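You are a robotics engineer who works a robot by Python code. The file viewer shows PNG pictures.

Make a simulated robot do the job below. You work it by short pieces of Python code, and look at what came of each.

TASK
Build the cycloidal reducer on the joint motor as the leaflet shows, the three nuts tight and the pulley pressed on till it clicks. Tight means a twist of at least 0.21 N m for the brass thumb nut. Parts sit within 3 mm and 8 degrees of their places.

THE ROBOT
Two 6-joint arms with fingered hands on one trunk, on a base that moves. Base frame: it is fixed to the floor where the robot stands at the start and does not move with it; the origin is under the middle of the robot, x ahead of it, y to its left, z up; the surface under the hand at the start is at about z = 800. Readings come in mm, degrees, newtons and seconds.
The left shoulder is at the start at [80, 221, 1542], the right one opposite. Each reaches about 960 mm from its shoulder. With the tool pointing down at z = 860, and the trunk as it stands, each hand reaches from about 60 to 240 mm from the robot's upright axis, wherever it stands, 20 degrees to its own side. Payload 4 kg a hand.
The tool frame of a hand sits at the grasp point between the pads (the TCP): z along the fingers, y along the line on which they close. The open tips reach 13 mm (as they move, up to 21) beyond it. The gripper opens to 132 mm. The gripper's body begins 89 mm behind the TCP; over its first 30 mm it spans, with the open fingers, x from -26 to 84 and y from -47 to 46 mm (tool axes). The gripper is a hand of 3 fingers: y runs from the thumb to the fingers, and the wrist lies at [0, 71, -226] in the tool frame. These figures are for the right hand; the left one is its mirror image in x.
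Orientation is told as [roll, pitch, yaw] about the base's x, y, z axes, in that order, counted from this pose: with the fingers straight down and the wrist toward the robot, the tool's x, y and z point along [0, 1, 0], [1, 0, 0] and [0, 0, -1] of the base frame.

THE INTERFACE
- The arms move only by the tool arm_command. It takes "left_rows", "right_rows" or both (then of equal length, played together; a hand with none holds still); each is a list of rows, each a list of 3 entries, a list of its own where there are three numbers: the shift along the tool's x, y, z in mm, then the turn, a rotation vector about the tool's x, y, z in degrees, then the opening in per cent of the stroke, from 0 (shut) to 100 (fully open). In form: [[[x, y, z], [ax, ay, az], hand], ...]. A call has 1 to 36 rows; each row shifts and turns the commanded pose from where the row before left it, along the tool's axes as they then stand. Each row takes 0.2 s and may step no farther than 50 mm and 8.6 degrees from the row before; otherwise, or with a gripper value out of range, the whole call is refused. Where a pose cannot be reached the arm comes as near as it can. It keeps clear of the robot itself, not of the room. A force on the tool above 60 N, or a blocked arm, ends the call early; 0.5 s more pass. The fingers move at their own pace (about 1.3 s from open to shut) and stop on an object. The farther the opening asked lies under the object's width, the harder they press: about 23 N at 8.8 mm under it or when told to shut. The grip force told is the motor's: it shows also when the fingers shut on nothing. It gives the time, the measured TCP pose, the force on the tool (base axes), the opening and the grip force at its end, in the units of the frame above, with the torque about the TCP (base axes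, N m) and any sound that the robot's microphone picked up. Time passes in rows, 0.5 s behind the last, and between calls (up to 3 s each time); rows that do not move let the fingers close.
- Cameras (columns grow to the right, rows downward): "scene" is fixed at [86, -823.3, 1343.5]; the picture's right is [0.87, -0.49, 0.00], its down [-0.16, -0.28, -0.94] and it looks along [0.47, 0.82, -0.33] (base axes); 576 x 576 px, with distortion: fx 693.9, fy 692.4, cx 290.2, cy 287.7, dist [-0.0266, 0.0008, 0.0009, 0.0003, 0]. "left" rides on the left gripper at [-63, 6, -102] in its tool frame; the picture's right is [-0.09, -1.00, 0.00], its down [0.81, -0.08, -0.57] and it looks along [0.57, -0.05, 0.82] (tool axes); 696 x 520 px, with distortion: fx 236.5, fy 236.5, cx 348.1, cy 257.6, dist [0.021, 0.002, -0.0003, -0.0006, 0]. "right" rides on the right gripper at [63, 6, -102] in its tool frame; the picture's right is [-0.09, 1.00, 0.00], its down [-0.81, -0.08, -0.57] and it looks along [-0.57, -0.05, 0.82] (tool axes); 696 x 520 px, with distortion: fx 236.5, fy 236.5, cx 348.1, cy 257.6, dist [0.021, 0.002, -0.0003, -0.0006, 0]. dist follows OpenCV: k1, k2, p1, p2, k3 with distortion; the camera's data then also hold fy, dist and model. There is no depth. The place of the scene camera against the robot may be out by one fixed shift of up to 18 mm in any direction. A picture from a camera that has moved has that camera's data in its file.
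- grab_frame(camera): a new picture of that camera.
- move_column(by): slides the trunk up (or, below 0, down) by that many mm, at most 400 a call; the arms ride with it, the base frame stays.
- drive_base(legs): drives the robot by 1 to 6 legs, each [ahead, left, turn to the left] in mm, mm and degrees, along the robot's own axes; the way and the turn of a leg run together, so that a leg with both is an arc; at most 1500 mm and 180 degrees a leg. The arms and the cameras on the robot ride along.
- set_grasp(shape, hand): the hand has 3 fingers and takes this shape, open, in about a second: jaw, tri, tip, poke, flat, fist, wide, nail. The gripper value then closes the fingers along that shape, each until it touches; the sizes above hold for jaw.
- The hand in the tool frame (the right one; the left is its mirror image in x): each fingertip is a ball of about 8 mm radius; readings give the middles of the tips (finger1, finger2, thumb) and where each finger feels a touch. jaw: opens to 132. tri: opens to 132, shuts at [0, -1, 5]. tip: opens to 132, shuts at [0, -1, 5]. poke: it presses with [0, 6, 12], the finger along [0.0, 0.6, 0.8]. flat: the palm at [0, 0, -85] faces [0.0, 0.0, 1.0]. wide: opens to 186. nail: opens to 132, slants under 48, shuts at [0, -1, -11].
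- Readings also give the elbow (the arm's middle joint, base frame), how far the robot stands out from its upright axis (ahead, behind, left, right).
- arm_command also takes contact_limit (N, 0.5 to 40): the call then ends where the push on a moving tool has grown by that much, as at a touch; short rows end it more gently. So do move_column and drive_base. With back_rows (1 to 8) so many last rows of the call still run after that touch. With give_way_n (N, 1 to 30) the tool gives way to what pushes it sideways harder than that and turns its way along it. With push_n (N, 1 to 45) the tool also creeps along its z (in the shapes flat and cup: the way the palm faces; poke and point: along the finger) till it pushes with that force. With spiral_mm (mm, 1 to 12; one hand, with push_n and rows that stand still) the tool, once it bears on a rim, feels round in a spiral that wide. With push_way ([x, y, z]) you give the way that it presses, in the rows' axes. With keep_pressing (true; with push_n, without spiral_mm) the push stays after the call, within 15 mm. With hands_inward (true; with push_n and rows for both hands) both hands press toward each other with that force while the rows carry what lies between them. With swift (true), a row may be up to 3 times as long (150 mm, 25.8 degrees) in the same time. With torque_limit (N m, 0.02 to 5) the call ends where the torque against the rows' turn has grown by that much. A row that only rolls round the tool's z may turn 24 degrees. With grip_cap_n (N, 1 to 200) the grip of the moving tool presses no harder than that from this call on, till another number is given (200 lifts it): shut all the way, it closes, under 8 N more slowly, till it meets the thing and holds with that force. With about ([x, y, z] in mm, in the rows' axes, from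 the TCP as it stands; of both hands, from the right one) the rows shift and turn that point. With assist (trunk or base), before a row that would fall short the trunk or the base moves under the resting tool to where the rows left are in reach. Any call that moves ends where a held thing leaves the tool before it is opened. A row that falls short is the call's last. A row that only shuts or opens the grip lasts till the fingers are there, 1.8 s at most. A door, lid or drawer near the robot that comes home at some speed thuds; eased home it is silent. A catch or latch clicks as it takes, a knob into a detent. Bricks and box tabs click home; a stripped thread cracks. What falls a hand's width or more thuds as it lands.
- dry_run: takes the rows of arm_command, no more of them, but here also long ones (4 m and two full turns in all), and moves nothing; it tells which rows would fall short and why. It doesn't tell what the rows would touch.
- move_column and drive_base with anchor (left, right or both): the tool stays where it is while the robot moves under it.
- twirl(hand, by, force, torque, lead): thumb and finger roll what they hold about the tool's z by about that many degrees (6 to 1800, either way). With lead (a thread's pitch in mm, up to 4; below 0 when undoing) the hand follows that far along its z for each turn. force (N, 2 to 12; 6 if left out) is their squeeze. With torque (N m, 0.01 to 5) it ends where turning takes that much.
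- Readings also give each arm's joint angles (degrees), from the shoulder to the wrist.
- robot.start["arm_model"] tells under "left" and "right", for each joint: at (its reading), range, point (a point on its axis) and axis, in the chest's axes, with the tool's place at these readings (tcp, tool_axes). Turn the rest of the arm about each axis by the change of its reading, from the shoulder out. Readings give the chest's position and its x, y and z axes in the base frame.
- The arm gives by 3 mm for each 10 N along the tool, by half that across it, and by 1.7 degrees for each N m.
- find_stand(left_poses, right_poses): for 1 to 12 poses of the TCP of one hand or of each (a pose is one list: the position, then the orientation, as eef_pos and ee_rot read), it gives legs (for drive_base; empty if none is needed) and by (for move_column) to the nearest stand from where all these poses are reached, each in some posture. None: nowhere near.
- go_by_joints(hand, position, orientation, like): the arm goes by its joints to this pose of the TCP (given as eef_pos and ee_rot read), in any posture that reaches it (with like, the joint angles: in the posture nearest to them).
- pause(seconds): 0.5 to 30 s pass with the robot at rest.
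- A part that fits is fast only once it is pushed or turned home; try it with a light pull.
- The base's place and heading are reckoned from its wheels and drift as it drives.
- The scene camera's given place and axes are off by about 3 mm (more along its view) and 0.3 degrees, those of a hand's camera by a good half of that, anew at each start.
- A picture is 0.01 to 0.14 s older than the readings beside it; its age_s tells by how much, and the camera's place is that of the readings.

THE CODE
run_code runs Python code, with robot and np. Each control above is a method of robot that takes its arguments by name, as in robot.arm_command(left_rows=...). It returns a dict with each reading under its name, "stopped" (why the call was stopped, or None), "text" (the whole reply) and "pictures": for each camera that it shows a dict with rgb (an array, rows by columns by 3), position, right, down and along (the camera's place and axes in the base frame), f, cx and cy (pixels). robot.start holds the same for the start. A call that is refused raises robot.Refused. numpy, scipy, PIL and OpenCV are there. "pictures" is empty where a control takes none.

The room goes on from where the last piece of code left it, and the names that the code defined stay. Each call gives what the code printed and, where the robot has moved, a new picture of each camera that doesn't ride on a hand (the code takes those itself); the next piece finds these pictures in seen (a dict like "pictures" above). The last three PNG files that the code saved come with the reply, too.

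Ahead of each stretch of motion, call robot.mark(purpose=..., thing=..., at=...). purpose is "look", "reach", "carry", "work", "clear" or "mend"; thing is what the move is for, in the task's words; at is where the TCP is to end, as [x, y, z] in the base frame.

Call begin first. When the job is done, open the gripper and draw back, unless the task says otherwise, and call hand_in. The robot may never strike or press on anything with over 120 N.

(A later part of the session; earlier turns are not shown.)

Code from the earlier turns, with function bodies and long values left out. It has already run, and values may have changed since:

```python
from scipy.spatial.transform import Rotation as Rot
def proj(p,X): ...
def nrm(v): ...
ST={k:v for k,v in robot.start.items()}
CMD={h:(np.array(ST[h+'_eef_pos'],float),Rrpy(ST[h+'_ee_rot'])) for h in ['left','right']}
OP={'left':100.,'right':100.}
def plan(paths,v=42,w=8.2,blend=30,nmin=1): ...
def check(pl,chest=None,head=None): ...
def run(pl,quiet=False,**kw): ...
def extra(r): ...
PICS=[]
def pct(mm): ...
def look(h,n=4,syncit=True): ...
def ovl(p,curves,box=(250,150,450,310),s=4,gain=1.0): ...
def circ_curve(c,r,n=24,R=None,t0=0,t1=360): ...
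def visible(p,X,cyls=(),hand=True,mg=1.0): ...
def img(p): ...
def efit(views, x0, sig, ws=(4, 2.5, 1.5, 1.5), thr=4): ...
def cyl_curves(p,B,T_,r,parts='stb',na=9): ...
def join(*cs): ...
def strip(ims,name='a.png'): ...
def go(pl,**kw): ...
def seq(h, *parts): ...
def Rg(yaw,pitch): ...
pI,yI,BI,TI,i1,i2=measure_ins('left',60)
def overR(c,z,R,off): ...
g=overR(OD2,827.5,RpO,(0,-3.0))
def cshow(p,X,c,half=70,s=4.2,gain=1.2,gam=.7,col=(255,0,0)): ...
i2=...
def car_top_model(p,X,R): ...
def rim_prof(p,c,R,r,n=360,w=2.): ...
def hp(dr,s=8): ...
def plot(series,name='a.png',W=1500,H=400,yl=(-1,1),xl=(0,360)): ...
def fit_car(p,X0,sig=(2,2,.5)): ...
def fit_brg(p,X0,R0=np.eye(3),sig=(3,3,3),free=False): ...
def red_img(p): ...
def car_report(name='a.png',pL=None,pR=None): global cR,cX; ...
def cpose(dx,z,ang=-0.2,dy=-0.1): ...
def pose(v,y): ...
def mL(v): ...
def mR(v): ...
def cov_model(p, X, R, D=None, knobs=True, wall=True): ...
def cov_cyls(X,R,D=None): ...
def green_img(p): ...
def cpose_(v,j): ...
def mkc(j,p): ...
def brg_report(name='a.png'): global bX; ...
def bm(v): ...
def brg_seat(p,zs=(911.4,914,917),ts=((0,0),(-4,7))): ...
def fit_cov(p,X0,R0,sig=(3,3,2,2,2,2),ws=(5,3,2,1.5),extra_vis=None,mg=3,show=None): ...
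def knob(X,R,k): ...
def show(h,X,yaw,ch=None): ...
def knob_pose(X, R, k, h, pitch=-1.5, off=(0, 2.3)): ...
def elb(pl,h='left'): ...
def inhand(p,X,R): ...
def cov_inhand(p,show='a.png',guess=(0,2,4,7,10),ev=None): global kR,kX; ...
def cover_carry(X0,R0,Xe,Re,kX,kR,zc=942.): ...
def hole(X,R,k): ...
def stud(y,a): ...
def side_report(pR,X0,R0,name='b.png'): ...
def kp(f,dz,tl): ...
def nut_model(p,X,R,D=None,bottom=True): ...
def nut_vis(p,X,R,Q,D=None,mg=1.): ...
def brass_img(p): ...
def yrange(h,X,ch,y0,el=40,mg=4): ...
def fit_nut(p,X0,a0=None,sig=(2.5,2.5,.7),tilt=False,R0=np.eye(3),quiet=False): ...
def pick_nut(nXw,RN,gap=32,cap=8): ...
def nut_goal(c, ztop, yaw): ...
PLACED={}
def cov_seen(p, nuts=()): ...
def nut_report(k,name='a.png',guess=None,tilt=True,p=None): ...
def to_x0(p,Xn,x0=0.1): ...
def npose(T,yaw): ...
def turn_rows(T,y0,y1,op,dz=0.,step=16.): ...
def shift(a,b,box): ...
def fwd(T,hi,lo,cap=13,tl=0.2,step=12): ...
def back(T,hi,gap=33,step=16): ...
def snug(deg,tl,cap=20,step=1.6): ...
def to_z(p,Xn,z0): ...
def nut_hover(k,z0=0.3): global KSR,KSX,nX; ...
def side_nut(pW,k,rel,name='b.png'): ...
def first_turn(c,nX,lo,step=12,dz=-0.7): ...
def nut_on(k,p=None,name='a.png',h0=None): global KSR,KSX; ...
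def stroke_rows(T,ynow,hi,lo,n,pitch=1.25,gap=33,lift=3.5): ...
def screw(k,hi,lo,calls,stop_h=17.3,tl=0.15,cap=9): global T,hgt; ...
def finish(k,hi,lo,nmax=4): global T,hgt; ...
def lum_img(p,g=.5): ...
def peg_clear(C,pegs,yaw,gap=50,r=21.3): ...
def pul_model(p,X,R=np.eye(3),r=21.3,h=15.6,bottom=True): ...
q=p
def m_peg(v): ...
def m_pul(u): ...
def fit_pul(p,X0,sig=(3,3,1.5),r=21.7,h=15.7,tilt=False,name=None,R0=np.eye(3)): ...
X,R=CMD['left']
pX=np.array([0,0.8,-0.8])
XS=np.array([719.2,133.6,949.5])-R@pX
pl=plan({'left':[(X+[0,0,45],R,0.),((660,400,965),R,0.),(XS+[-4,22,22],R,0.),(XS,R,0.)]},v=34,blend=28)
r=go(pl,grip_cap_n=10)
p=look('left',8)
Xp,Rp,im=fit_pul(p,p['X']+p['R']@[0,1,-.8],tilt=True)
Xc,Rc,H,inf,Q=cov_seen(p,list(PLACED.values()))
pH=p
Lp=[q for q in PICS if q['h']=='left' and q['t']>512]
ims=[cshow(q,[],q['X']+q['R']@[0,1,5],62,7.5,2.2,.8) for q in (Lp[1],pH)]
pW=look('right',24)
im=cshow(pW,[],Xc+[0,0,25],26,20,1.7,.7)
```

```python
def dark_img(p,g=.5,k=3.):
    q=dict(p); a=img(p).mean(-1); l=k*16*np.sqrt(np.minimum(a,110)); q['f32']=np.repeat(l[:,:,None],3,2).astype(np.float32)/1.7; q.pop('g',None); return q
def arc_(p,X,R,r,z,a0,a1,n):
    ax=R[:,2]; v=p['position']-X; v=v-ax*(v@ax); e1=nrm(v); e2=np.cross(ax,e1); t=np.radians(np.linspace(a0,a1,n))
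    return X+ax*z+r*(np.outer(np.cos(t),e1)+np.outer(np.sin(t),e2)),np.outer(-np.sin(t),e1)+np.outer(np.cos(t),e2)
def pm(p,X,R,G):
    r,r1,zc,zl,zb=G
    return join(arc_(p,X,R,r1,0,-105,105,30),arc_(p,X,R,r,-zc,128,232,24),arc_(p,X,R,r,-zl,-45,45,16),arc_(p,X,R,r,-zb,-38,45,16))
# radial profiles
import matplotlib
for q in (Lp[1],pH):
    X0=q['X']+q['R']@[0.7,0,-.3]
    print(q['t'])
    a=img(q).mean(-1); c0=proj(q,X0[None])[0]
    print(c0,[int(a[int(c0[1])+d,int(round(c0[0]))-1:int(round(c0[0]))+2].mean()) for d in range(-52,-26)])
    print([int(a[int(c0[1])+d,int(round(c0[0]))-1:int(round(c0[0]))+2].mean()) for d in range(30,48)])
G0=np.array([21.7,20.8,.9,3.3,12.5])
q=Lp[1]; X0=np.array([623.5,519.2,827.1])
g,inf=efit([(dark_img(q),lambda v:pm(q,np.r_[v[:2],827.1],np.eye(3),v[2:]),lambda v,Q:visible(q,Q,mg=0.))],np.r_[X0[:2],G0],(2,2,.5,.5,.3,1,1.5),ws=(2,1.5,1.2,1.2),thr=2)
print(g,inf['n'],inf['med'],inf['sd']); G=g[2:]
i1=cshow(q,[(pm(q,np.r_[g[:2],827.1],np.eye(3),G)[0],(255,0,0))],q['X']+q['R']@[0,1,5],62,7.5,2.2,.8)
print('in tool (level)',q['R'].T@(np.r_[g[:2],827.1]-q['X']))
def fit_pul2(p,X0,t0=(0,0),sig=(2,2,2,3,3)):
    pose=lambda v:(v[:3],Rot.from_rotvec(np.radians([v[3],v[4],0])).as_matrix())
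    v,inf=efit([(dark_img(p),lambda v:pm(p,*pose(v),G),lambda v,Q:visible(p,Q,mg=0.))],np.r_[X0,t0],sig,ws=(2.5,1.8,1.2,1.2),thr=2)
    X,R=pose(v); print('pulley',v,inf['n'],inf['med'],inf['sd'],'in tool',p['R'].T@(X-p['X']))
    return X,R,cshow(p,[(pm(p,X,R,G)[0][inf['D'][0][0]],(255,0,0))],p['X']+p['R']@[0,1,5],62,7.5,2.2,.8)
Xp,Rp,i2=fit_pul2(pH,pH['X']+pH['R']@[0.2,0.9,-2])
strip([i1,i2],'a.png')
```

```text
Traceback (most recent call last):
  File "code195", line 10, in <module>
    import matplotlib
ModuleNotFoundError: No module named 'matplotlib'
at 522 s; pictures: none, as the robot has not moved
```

```python
for q in (Lp[1],pH):
    X0=q['X']+q['R']@[0.7,0,-.3]
    print(q['t'])
    a=img(q).mean(-1); c0=proj(q,X0[None])[0]
    print(c0,[int(a[int(c0[1])+d,int(round(c0[0]))-1:int(round(c0[0]))+2].mean()) for d in range(-52,-26)])
    print([int(a[int(c0[1])+d,int(round(c0[0]))-1:int(round(c0[0]))+2].mean()) for d in range(26,44)])
G0=np.array([21.7,20.8,.9,3.3,12.5])
q=Lp[1]; X0=np.array([623.5,519.2,827.1])
g,inf=efit([(dark_img(q),lambda v:pm(q,np.r_[v[:2],827.1],np.eye(3),v[2:]),lambda v,Q:visible(q,Q,mg=0.))],np.r_[X0[:2],G0],(2,2,.5,.5,.3,1,1.5),ws=(2,1.5,1.2,1.2),thr=2)
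print(g,inf['n'],inf['med'],inf['sd']); G=g[2:]
i1=cshow(q,[(pm(q,np.r_[g[:2],827.1],np.eye(3),G)[0],(255,0,0))],q['X']+q['R']@[0,1,5],62,7.5,2.2,.8)
print('in tool (level)',q['R'].T@(np.r_[g[:2],827.1]-q['X']))
def fit_pul2(p,X0,t0=(0,0),sig=(2,2,2,3,3)):
    pose=lambda v:(v[:3],Rot.from_rotvec(np.radians([v[3],v[4],0])).as_matrix())
    v,inf=efit([(dark_img(p),lambda v:pm(p,*pose(v),G),lambda v,Q:visible(p,Q,mg=0.))],np.r_[X0,t0],sig,ws=(2.5,1.8,1.2,1.2),thr=2)
    X,R=pose(v); print('pulley',v,inf['n'],inf['med'],inf['sd'],'in tool',p['R'].T@(X-p['X']))
    return X,R,cshow(p,[(pm(p,X,R,G)[0][inf['D'][0][0]],(255,0,0))],p['X']+p['R']@[0,1,5],62,7.5,2.2,.8)
Xp,Rp,i2=fit_pul2(pH,pH['X']+pH['R']@[0.2,0.9,-2])
strip([i1,i2],'a.png')
```

```text
515.4
[348.65 243.15] [12, 9, 8, 6, 5, 4, 5, 10, 17, 20, 18, 20, 24, 23, 19, 19, 20, 19, 19, 18, 17, 16, 16, 15, 16, 16]
[32, 33, 32, 32, 32, 32, 31, 42, 61, 70, 72, 73, 73, 75, 78, 79, 81, 82]
521.9
[348.65 243.15] [23, 19, 17, 15, 7, 4, 4, 4, 11, 21, 28, 25, 20, 19, 22, 21, 23, 29, 32, 31, 32, 31, 31, 31, 31, 31]
[45, 45, 45, 46, 46, 46, 46, 46, 46, 42, 55, 85, 91, 90, 89, 89, 89, 89]
[623.51 519.15  21.98  20.66   0.53   3.78   9.97] 81 0.16 [0.09 0.06 0.14 0.06 0.21 0.51 0.51]
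in tool (level) [ 0.79 -0.31 -0.21]
pulley [719.51 135.51 948.09  -0.49   2.09] 80 0.21 [0.11 0.07 0.26 0.5  0.45] in tool [ 0.59  1.31 -2.48]
at 522 s; pictures: a.png
```

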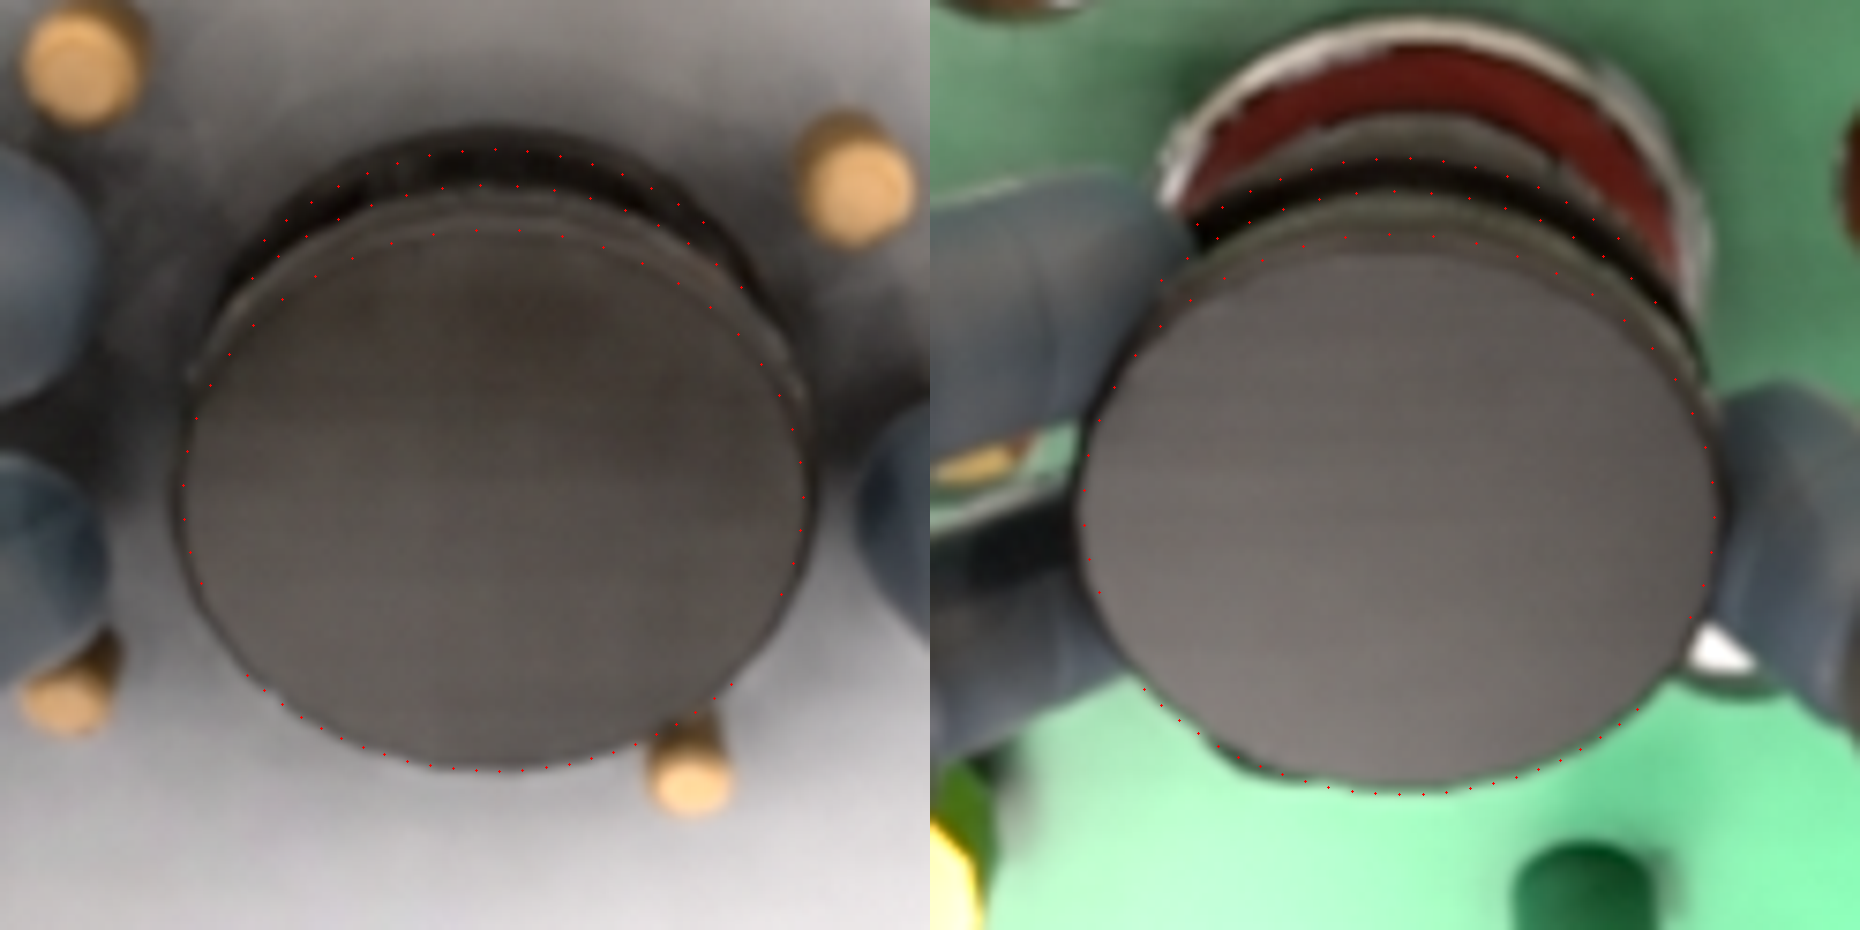

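```python
sel=[q for q in PICS if q['h']=='left' and q['t'] in (427.0,429.9,433.5,460.8,488.5)]
views=[];CV=[]
for q in sel:
    Xq,Rq,Hq,inf,Q=cov_seen(q,list(PLACED.values())); CV.append(Xq)
    views.append((q,(lambda v,q=q,Xq=Xq:cyl_curves(q,Xq+[v[0],v[1],6],Xq+[v[0],v[1],v[2]],v[3],'st',12)),lambda v,Q,q=q:visible(q,Q)))
v,inf=efit(views,[0,0,17,7.85],(1,1,1,.3),ws=(2.5,1.5,1.2)); print(v,inf['n'],inf['med'],inf['sd'])
strip([cshow(q,[(m(v)[0],(255,0,0))],X_+[0,0,10],32,9,1.,.9) for (q,m,_),X_ in list(zip(views,CV))[1:4]],'a.png'); STUB=v.copy()
pW=PICS[-1]; XW,RW,HW,infW,QW=cov_seen(pW,list(PLACED.values())); rel=Xp-Xc; print(XW,rel)
c=join(cyl_curves(pW,XW+[v[0],v[1],6],XW+[v[0],v[1],v[2]],v[3],'st',8),circ_curve(XW+rel,21.7,40),circ_curve(XW+rel-[0,0,15.7],21.7,40),cyl_curves(pW,XW+rel-[0,0,12],XW+rel-[0,0,4],19.2,'s',8))
cshow(pW,[(c[0],(255,0,0))],XW+[0,0,25],26,20,1.7,.7).save('b.png')
```

```text
[ 0.05  0.7  16.78  7.85] 167 0.16 [0.04 0.05 0.1  0.02]
[720.1  133.55 906.44] [ 1.17  1.42 41.62]
at 522 s; pictures: a.png, b.png
```

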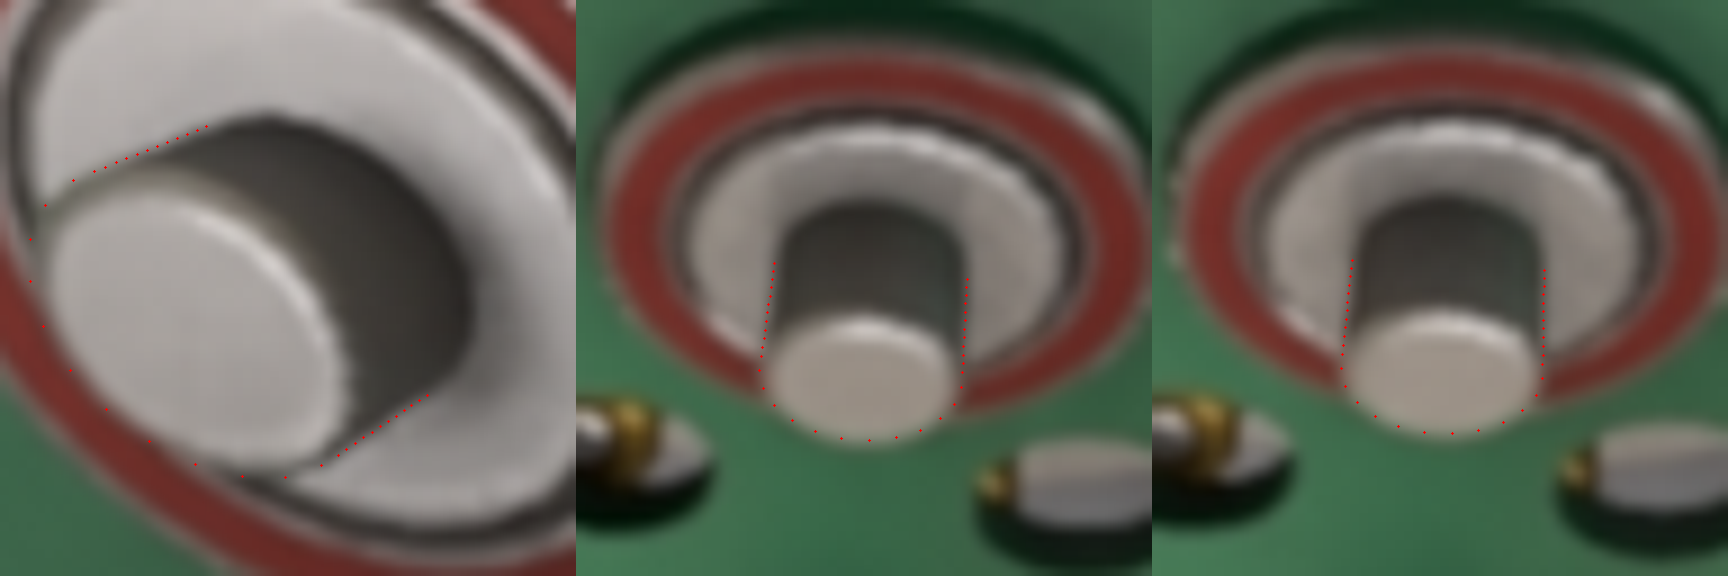

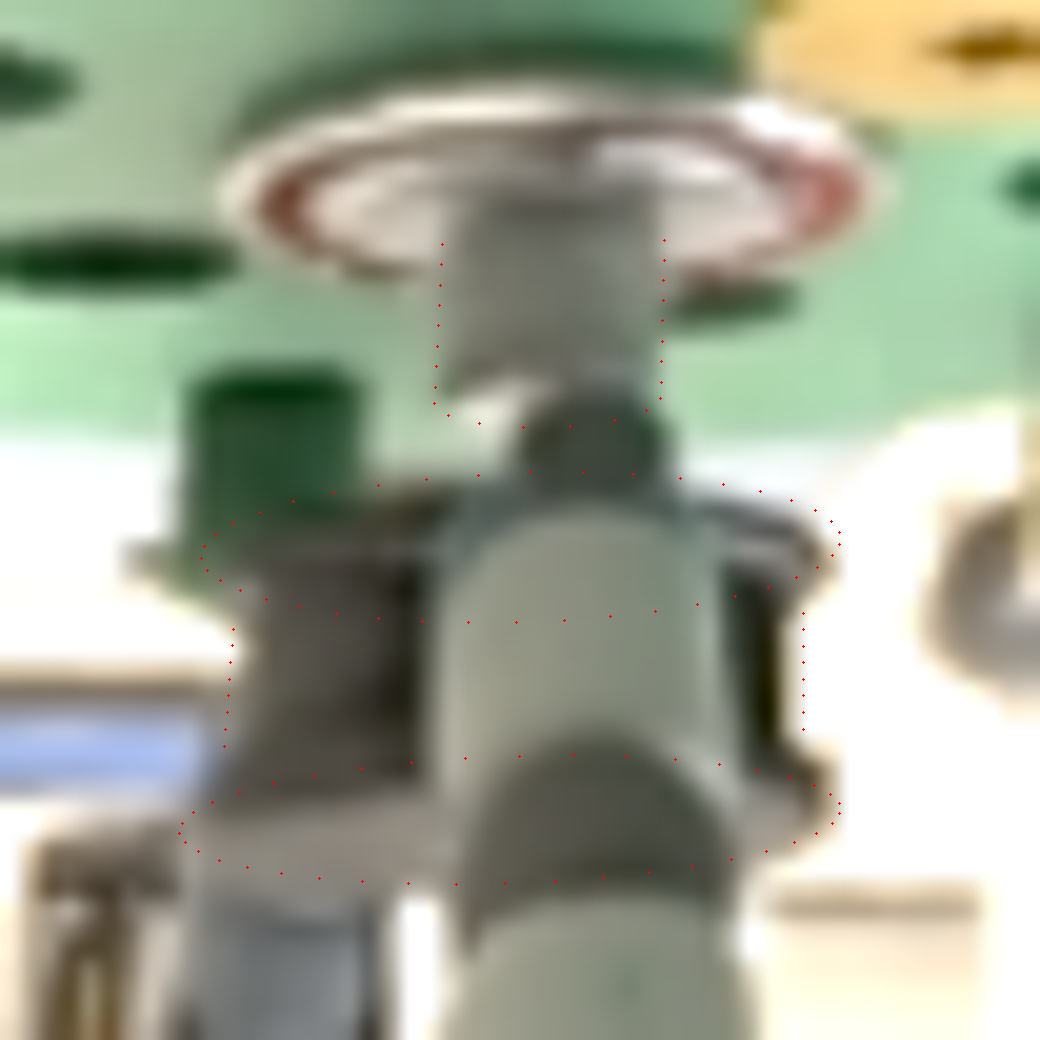

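```python
X,R=CMD['left']; d=np.array([-1.0,-0.7,0.]); pX=pH['R'].T@(Xp-pH['X'])
ps=[(X+d*.6+[0,0,-2],R,0.),(X+d+[0,0,-4.5],R,0.),(X+d+[0,0,-6.5],R,0.)]+[(X+d+[0,0,-6.5-1.2*i],R,0.) for i in range(1,13)]
robot.mark(purpose='carry',thing='black pulley',at=[round(v) for v in ps[-1][0]])
r=go({'left':ps},contact_limit=4,grip_cap_n=12)
def pul_report():
    p=look('left',8); Xp,Rp,i2=fit_pul2(p,p['X']+p['R']@pX)
    Xc,Rc,H,inf,Q=cov_seen(p,list(PLACED.values())); rel=Xp-Xc; print('cover',Xc,inf['n'],inf['med'],'pulley-cover',rel,ST['left_fingertips'],ST.get('left_touch'))
    pW=look('right',16); XW,RW,HW,infW,QW=cov_seen(pW,list(PLACED.values())); v=STUB
    c=join(cyl_curves(pW,XW+[v[0],v[1],6],XW+[v[0],v[1],v[2]],v[3],'s',8),circ_curve(XW+rel,21.7,40),circ_curve(XW+rel-[0,0,15.7],21.7,40))
    strip([i2,cshow(pW,[(c[0],(255,0,0))],XW+[0,0,18],26,18,1.7,.7)],'a.png'); return p,pW,rel
p,pW,rel=pul_report()
```

```text
left pos [719.6 132.4 934.7] rot [0.0, -1.0, 101.2] d(cmd) [0. 0. 0.] [0. 0. 0.] F [0.8, -0.4, -1.2] T [-0.01, 0.01, 0.02] gap 28.9 grip 12.5
t 524.5 stopped stopped in row 11 (left hand): the force on the tool changed by as much as was asked; the commanded pose now lies on the row's line, as far along as the tool got chest [341.9, 308.6, 1539.3]
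  > left joints allow a turn about the tool's z of: [110.0, -20.0]
  > stopped in row 11 (left hand): the force on the tool changed by as much as was asked; the commanded pose now lies on the row's line, as far along as the tool got
pulley [719.47 133.68 938.72  -2.44  -0.46] 74 0.39 [0.13 0.08 0.32 0.57 0.5 ] in tool [ 0.34  2.11 -4.23]
cover [718.21 133.48 906.34] 193 0.23 pulley-cover [ 1.26  0.19 32.38] [[-12.0, 19.8, 4.0], [12.2, 19.5, 4.8], [0.7, -21.5, 2.9]] [[-9.8, 20.4, 5.4], [10.5, 19.6, 3.8], [-0.5, -17.8, 0.4]]
at 525 s; pictures: scene, a.png
```

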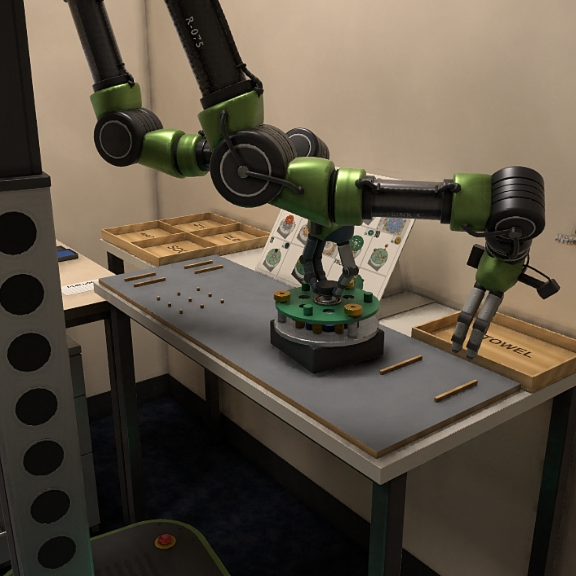

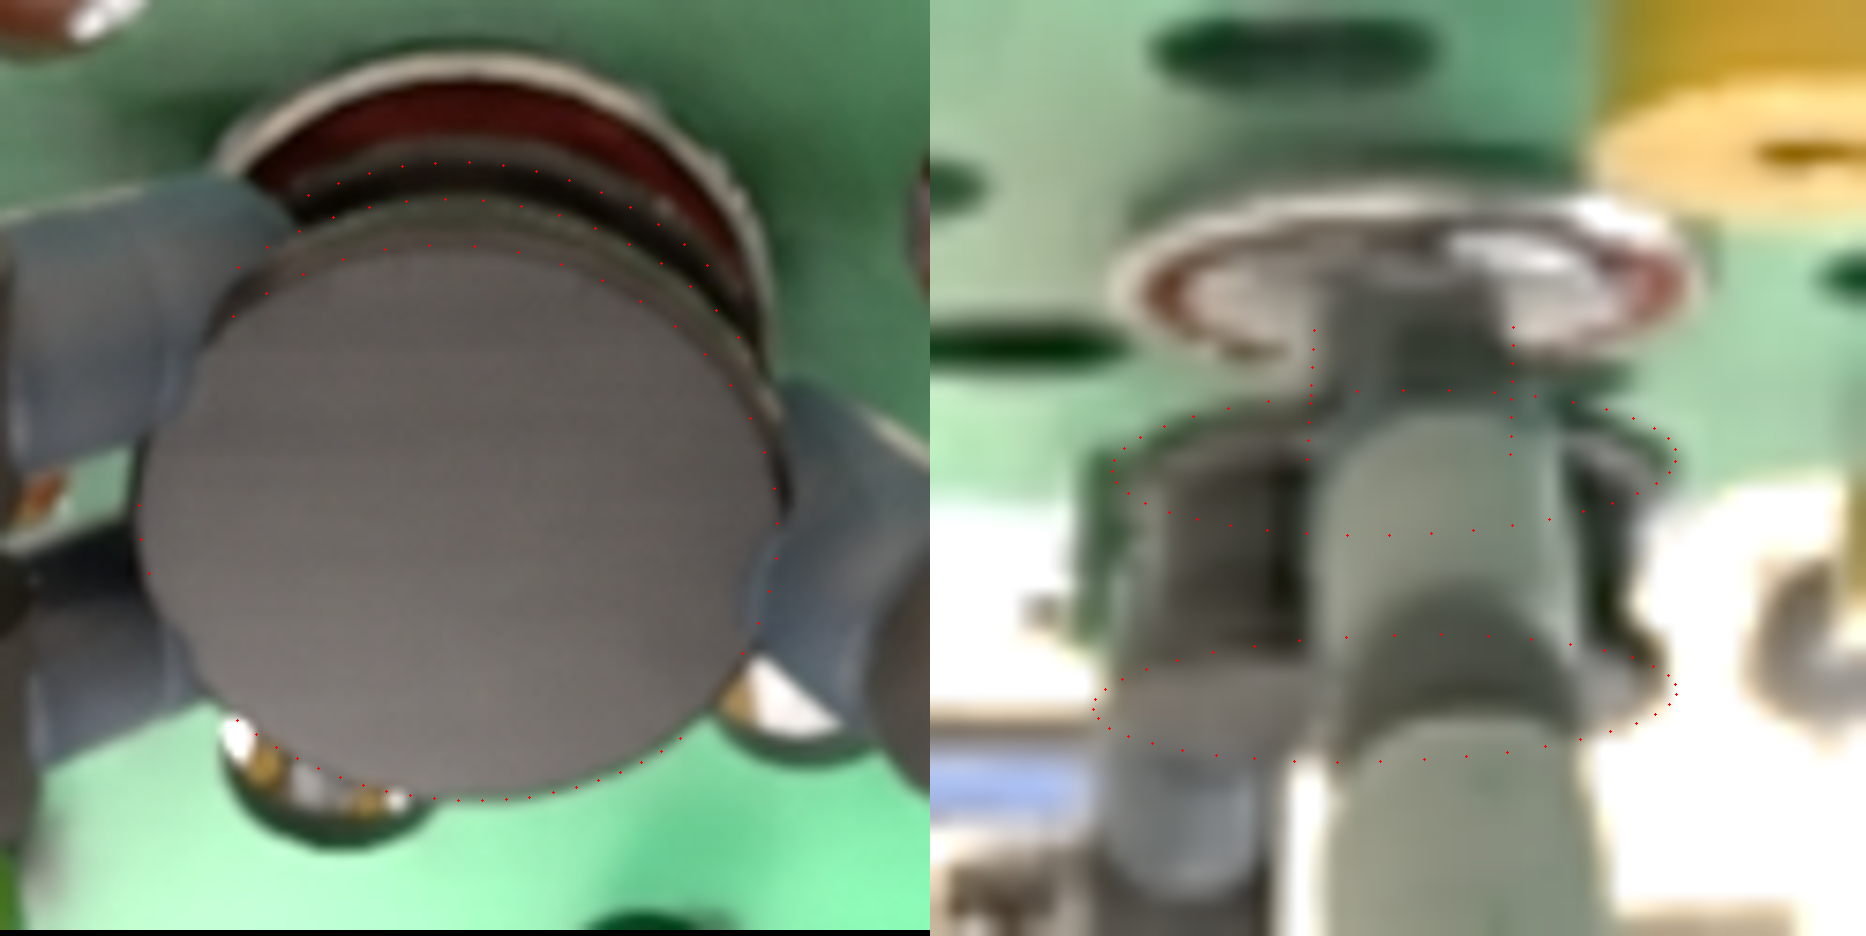

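```python
def pm2(p,X,R,G):
    r,r1,zc,zl,zb=G
    return join(arc_(p,X,R,r1-.5,0,-42,78,24),arc_(p,X,R,r,-zc,-102,-88,5),arc_(p,X,R,r,-zc,135,222,24),arc_(p,X,R,r,-zl,-25,70,16),arc_(p,X,R,r,-zb,-25,60,16),arc_(p,X,R,r,-15.5,-22,50,12))
def fit_pul3(p,X0,t0=(0,0),sig=(2,2,2,3,3),flip=1):
    pose=lambda v:(v[:3],Rot.from_rotvec(np.radians([v[3],v[4],0])).as_matrix())
    v,inf=efit([(dark_img(p),lambda v:pm2(p,*pose(v),G),lambda v,Q:np.ones(len(Q),bool))],np.r_[X0,t0],sig,ws=(2,1.5,1.2,1.0),thr=2)
    X,R=pose(v); print('pulley',v,inf['n'],inf['med'],inf['sd'],'in tool',p['R'].T@(X-p['X']))
    return X,R,cshow(p,[(pm2(p,X,R,G)[0],(255,0,0))],p['X']+p['R']@[0,1,5],62,7.5,2.6,.8)
Xp,Rp,i2=fit_pul3(p,np.array([719.2,133.7,938.5]))
Xc,Rc,H,inf,Q=cov_seen(p,list(PLACED.values())); print(Xp-Xc,Xp-15.7*Rp[:,2]-Xc)
# bearing rim as a second reference
def m_b(v): return join(arc_(p,np.r_[v[:2],Xc[2]+4.5],np.eye(3),v[2],0,-35,65,24),arc_(p,np.r_[v[:2],Xc[2]+4.5],np.eye(3),v[3],0,-32,60,24))
vb,inf=efit([(p,m_b,lambda v,Q:np.ones(len(Q),bool))],[Xc[0],Xc[1]+.7,24.3,21.8],(.5,.5,.5,.5),ws=(2,1.5,1.2)); print('bearing',vb[:2]-Xc[:2],vb[2:],inf['med'])
i3=cshow(p,[(m_b(vb)[0],(0,255,255))],p['X']+p['R']@[0,1,5],62,7.5,2.6,.8)
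strip([i2,i3],'a.png')
print(ST['text'])
```

```text
pulley [719.54 133.7  938.77  -1.3    0.99] 87 0.13 [0.1  0.07 0.23 0.48 0.3 ] in tool [ 0.27  2.12 -4.27]
[ 1.33  0.22 32.42] [ 1.06 -0.14 16.73]
bearing [ 0.5  -0.21] [24.09 22.59] 0.07
time_s: 524.5
left_eef_pos: [719.6, 132.4, 934.7]
left_ee_rot: [0.0, -1.0, 101.2]
left_ft_force: [0.8, -0.4, -1.2]
left_wrist_torque: [-0.01, 0.01, 0.02]
left_finger_gap: 28.9
left_gripper_force: 12.5
left_shape: tip
left_fingertips: [[-12.0, 19.8, 4.0], [12.2, 19.5, 4.8], [0.7, -21.5, 2.9]]
left_touch: [[-9.8, 20.4, 5.4], [10.5, 19.6, 3.8], [-0.5, -17.8, 0.4]]
left_joint angles: [-49.5, 8.8, 0.0, 85.3, 20.8, -60.4, 145.7]
left_elbow: [480.4, 461.4, 1179.2]
right_eef_pos: [803.1, -140.0, 924.5]
right_ee_rot: [-13.7, -0.9, -150.2]
right_ft_force: [-0.4, 0.6, 0.2]
right_wrist_torque: [-0.01, -0.03, 0.0]
right_finger_gap: 69.9
right_gripper_force: 0.0
right_shape: tip
right_fingertips: [[11.8, 43.5, 4.8], [-12.2, 42.9, 5.0], [-0.4, -42.5, 3.8]]
right_joint angles: [41.7, 13.4, 0.0, 76.5, 41.0, -88.1, 113.0]
right_elbow: [514.6, 8.2, 1184.9]
left joints allow a turn about the tool's z of: [110.0, -20.0]
trunk travel left (down, up): [-793.0, 47.0]
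robot x, y, heading: [337.9, 311.7, 0.4]
stands out: [538.0, 290.0, 319.0, 599.0]
chest position: [341.9, 308.6, 1539.3]
chest axes: [[1.0, 0.0045, -0.0021], [-0.0044, 1.0, 0.0016], [0.0021, -0.0016, 1.0]]
stopped in row 11 (left hand): the force on the tool changed by as much as was asked; the commanded pose now lies on the row's line, as far along as the tool got
at 525 s; pictures: a.png
```

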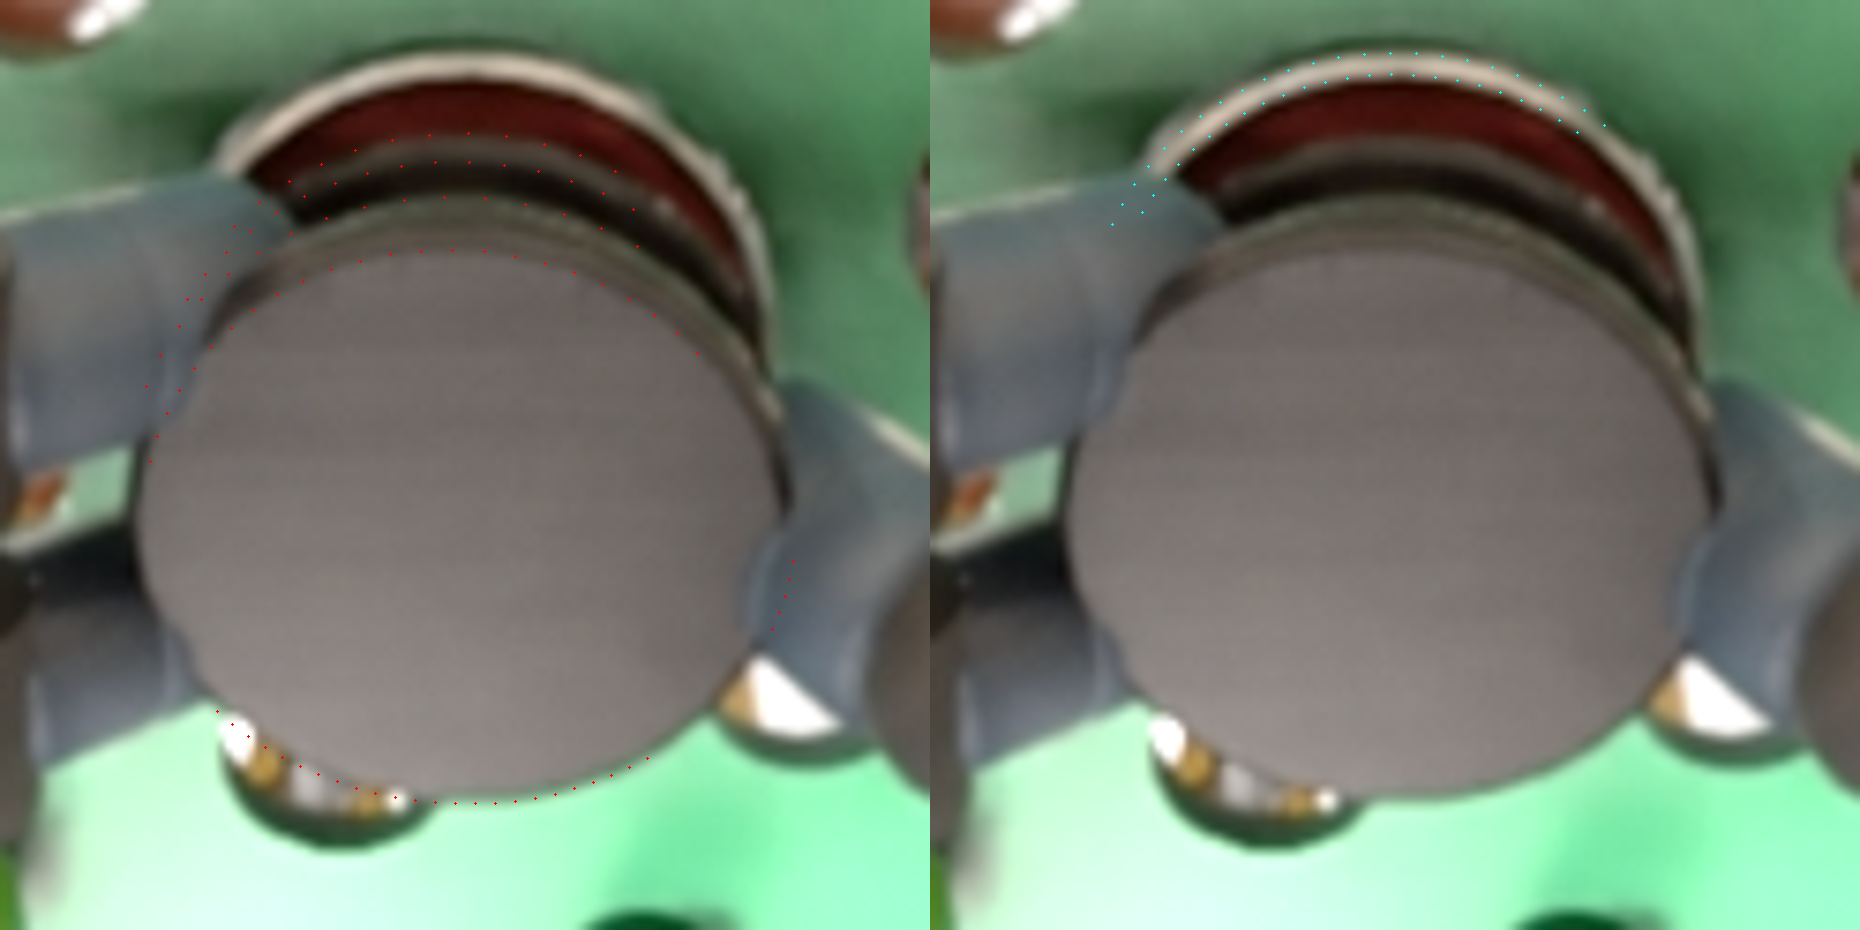

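```python
X,R=CMD['left']; d=np.array([-1.3,0.35,0.]); pX=p['R'].T@(Xp-p['X'])
ps=[(X+d*s,R,0.) for s in (.35,.7,1,1,1,1,1)]
robot.mark(purpose='work',thing='black pulley',at=[718,133,924])
r=go({'left':ps},push_n=3,grip_cap_n=9)
def pm2(p,X,R,G):
    r,r1,zc,zl,zb=G
    return join(arc_(p,X,R,r1-.5,0,-78,42,24),arc_(p,X,R,r,-zc,88,100,5),arc_(p,X,R,r,-zc,138,225,24),arc_(p,X,R,r,-zl,-70,25,16),arc_(p,X,R,r,-zb,-60,25,16),arc_(p,X,R,r,-15.5,-50,22,12))
def pul_report():
    global pX
    p=look('left',8); Xp,Rp,i2=fit_pul3(p,p['X']+p['R']@pX); pX=p['R'].T@(Xp-p['X'])
    Xc,Rc,H,inf,Q=cov_seen(p,list(PLACED.values())); rel=Xp-Xc; print('cover',Xc,inf['n'],inf['med'],'pulley-cover',rel,ST['left_fingertips'],ST.get('left_touch'))
    pW=look('right',16); XW,RW,HW,infW,QW=cov_seen(pW,list(PLACED.values())); v=STUB
    c=join(cyl_curves(pW,XW+[v[0],v[1],6],XW+[v[0],v[1],v[2]],v[3],'s',8),circ_curve(XW+rel,21.7,40),circ_curve(XW+rel-[0,0,15.7],21.7,40))
    strip([i2,cshow(pW,[(c[0],(255,0,0))],XW+[0,0,18],26,18,1.7,.7)],'a.png'); return p,pW,rel
p,pW,rel=pul_report()
```

```text
left pos [717.  133.1 926.1] rot [0.0, -1.0, 101.2] d(cmd) [0. 0. 0.] [0. 0. 0.] F [-0.4, 0.2, -1.0] T [0.03, 0.05, -0.04] gap 27.5 grip 8.8
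t 526.4 stopped None chest [341.5, 308.9, 1539.4]
  > left joints allow a turn about the tool's z of: [110.0, -20.0]
pulley [717.54 134.29 929.92  -1.33   1.29] 90 0.24 [0.1  0.07 0.23 0.45 0.3 ] in tool [ 0.21  1.77 -3.87]
cover [718.23 133.63 905.96] 201 0.2 pulley-cover [-0.68  0.66 23.95] [[-11.8, 19.9, 4.8], [12.2, 20.7, 5.4], [0.7, -21.5, 2.9]] [[-9.8, 20.2, 6.0], [10.1, 19.9, 3.7], [0.5, -18.7, 1.9]]
at 527 s; pictures: scene, a.png
```

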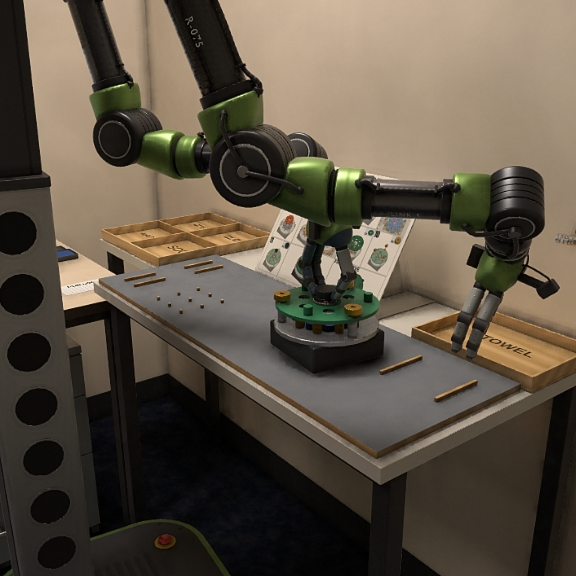

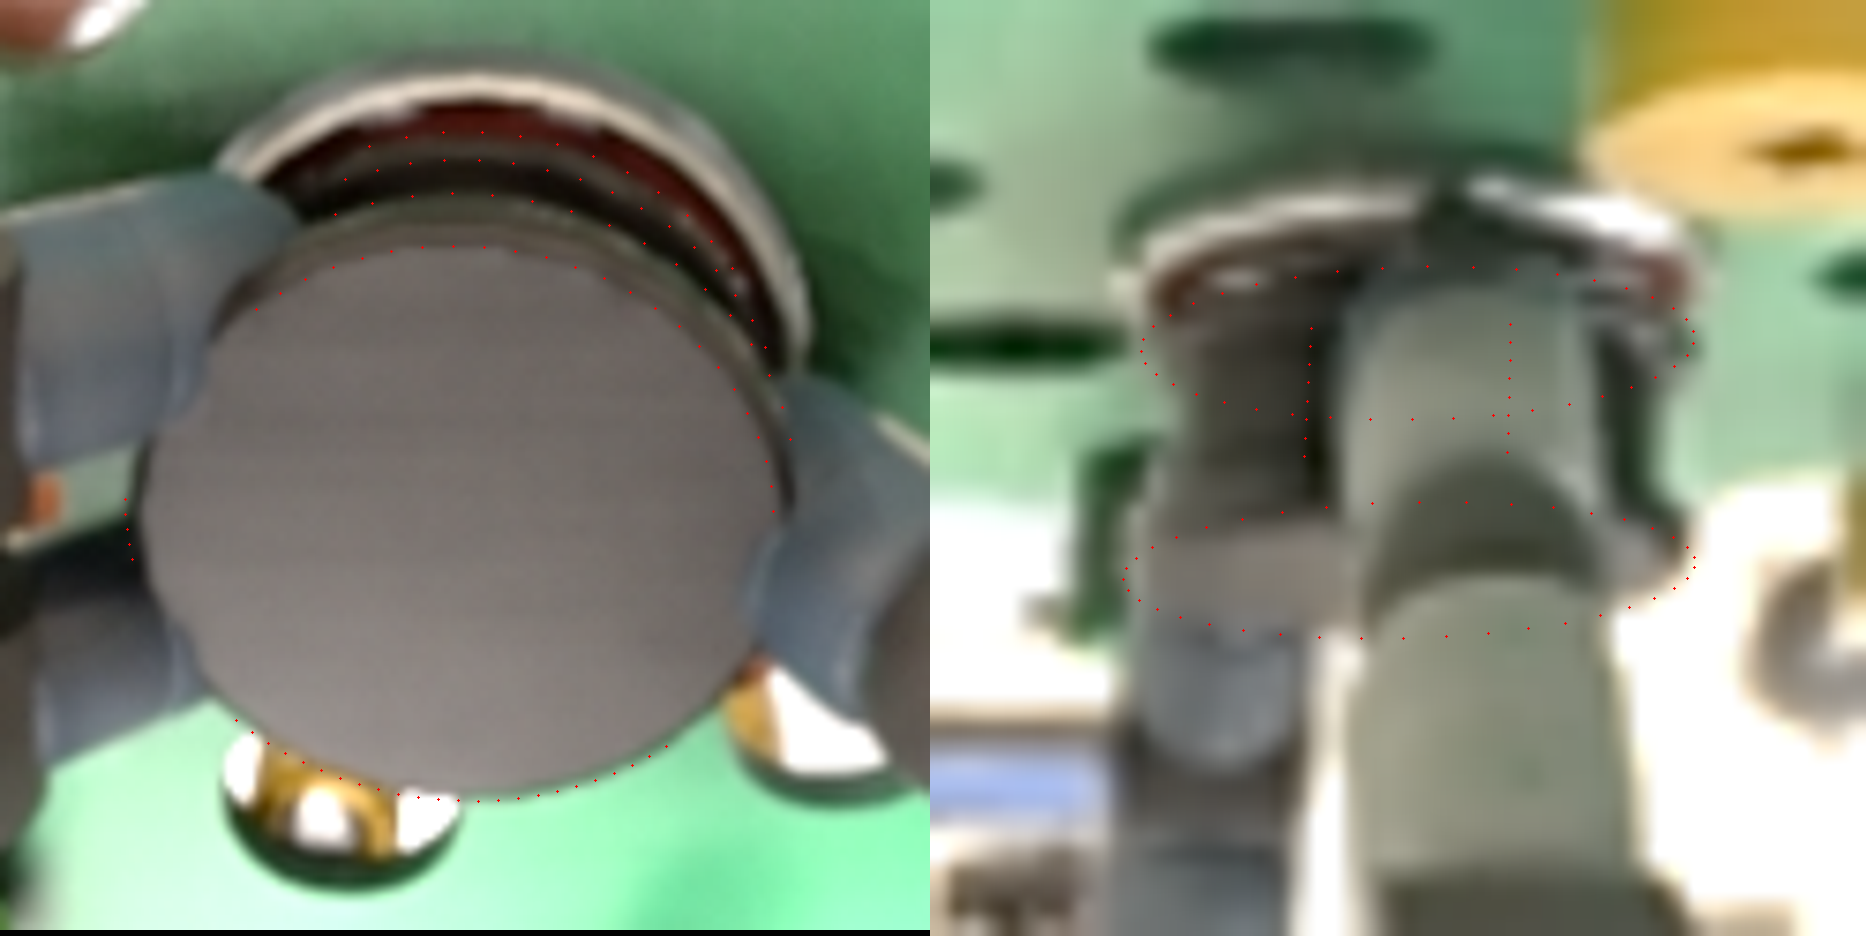

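```python
X,R=CMD['left']; Xc,Rc,H,inf,Q=cov_seen(p,list(PLACED.values())); AX=Xc+[0.2,0.4,0]
RS=Rg(101.2,-2.0); XT=overR(AX[:2],X[2]+24.5,RS,(0,1.5))
pl=seq('left',('grip',pct(49)),('path',[(X+[0.4,0,13],R,pct(49)),(XT+[0,0,1],RS,pct(46))],dict(v=12,blend=4)),('grip',0.))
print(len(pl['left']))
robot.mark(purpose='reach',thing='top of the black pulley',at=[round(v) for v in XT])
r=go(pl,grip_cap_n=15)
p=look('left',8); print(ST['left_fingertips'],ST.get('left_touch'))
pW=look('right',16); XW,RW,HW,infW,QW=cov_seen(pW,list(PLACED.values()))
c=join(circ_curve(XW+rel,21.7,40),circ_curve(XW+rel-[0,0,15.7],21.7,40))
strip([cshow(p,[],p['X']+p['R']@[0,1,18],80,5.8,1.8,.8),cshow(pW,[(c[0],(255,0,0))],XW+[0,0,22],26,18,1.7,.7)],'a.png')
```

```text
5
left pos [717.7 132.8 953.2] rot [0.1, -1.8, 101.2] d(cmd) [-1.05  0.39  1.69] [-0.22  0.06  0.  ] F [-0.2, 0.3, -0.2] T [-0.03, 0.0, 0.0] gap 0.0 grip 14.8
t 531.4 stopped None chest [341.6, 308.9, 1539.4]
  > left joints allow a turn about the tool's z of: [100.0, -20.0]
[[-12.7, 3.1, 3.9], [11.4, 2.6, 3.4], [-0.1, -2.2, 2.4]] None
at 531 s; pictures: scene, a.png
```

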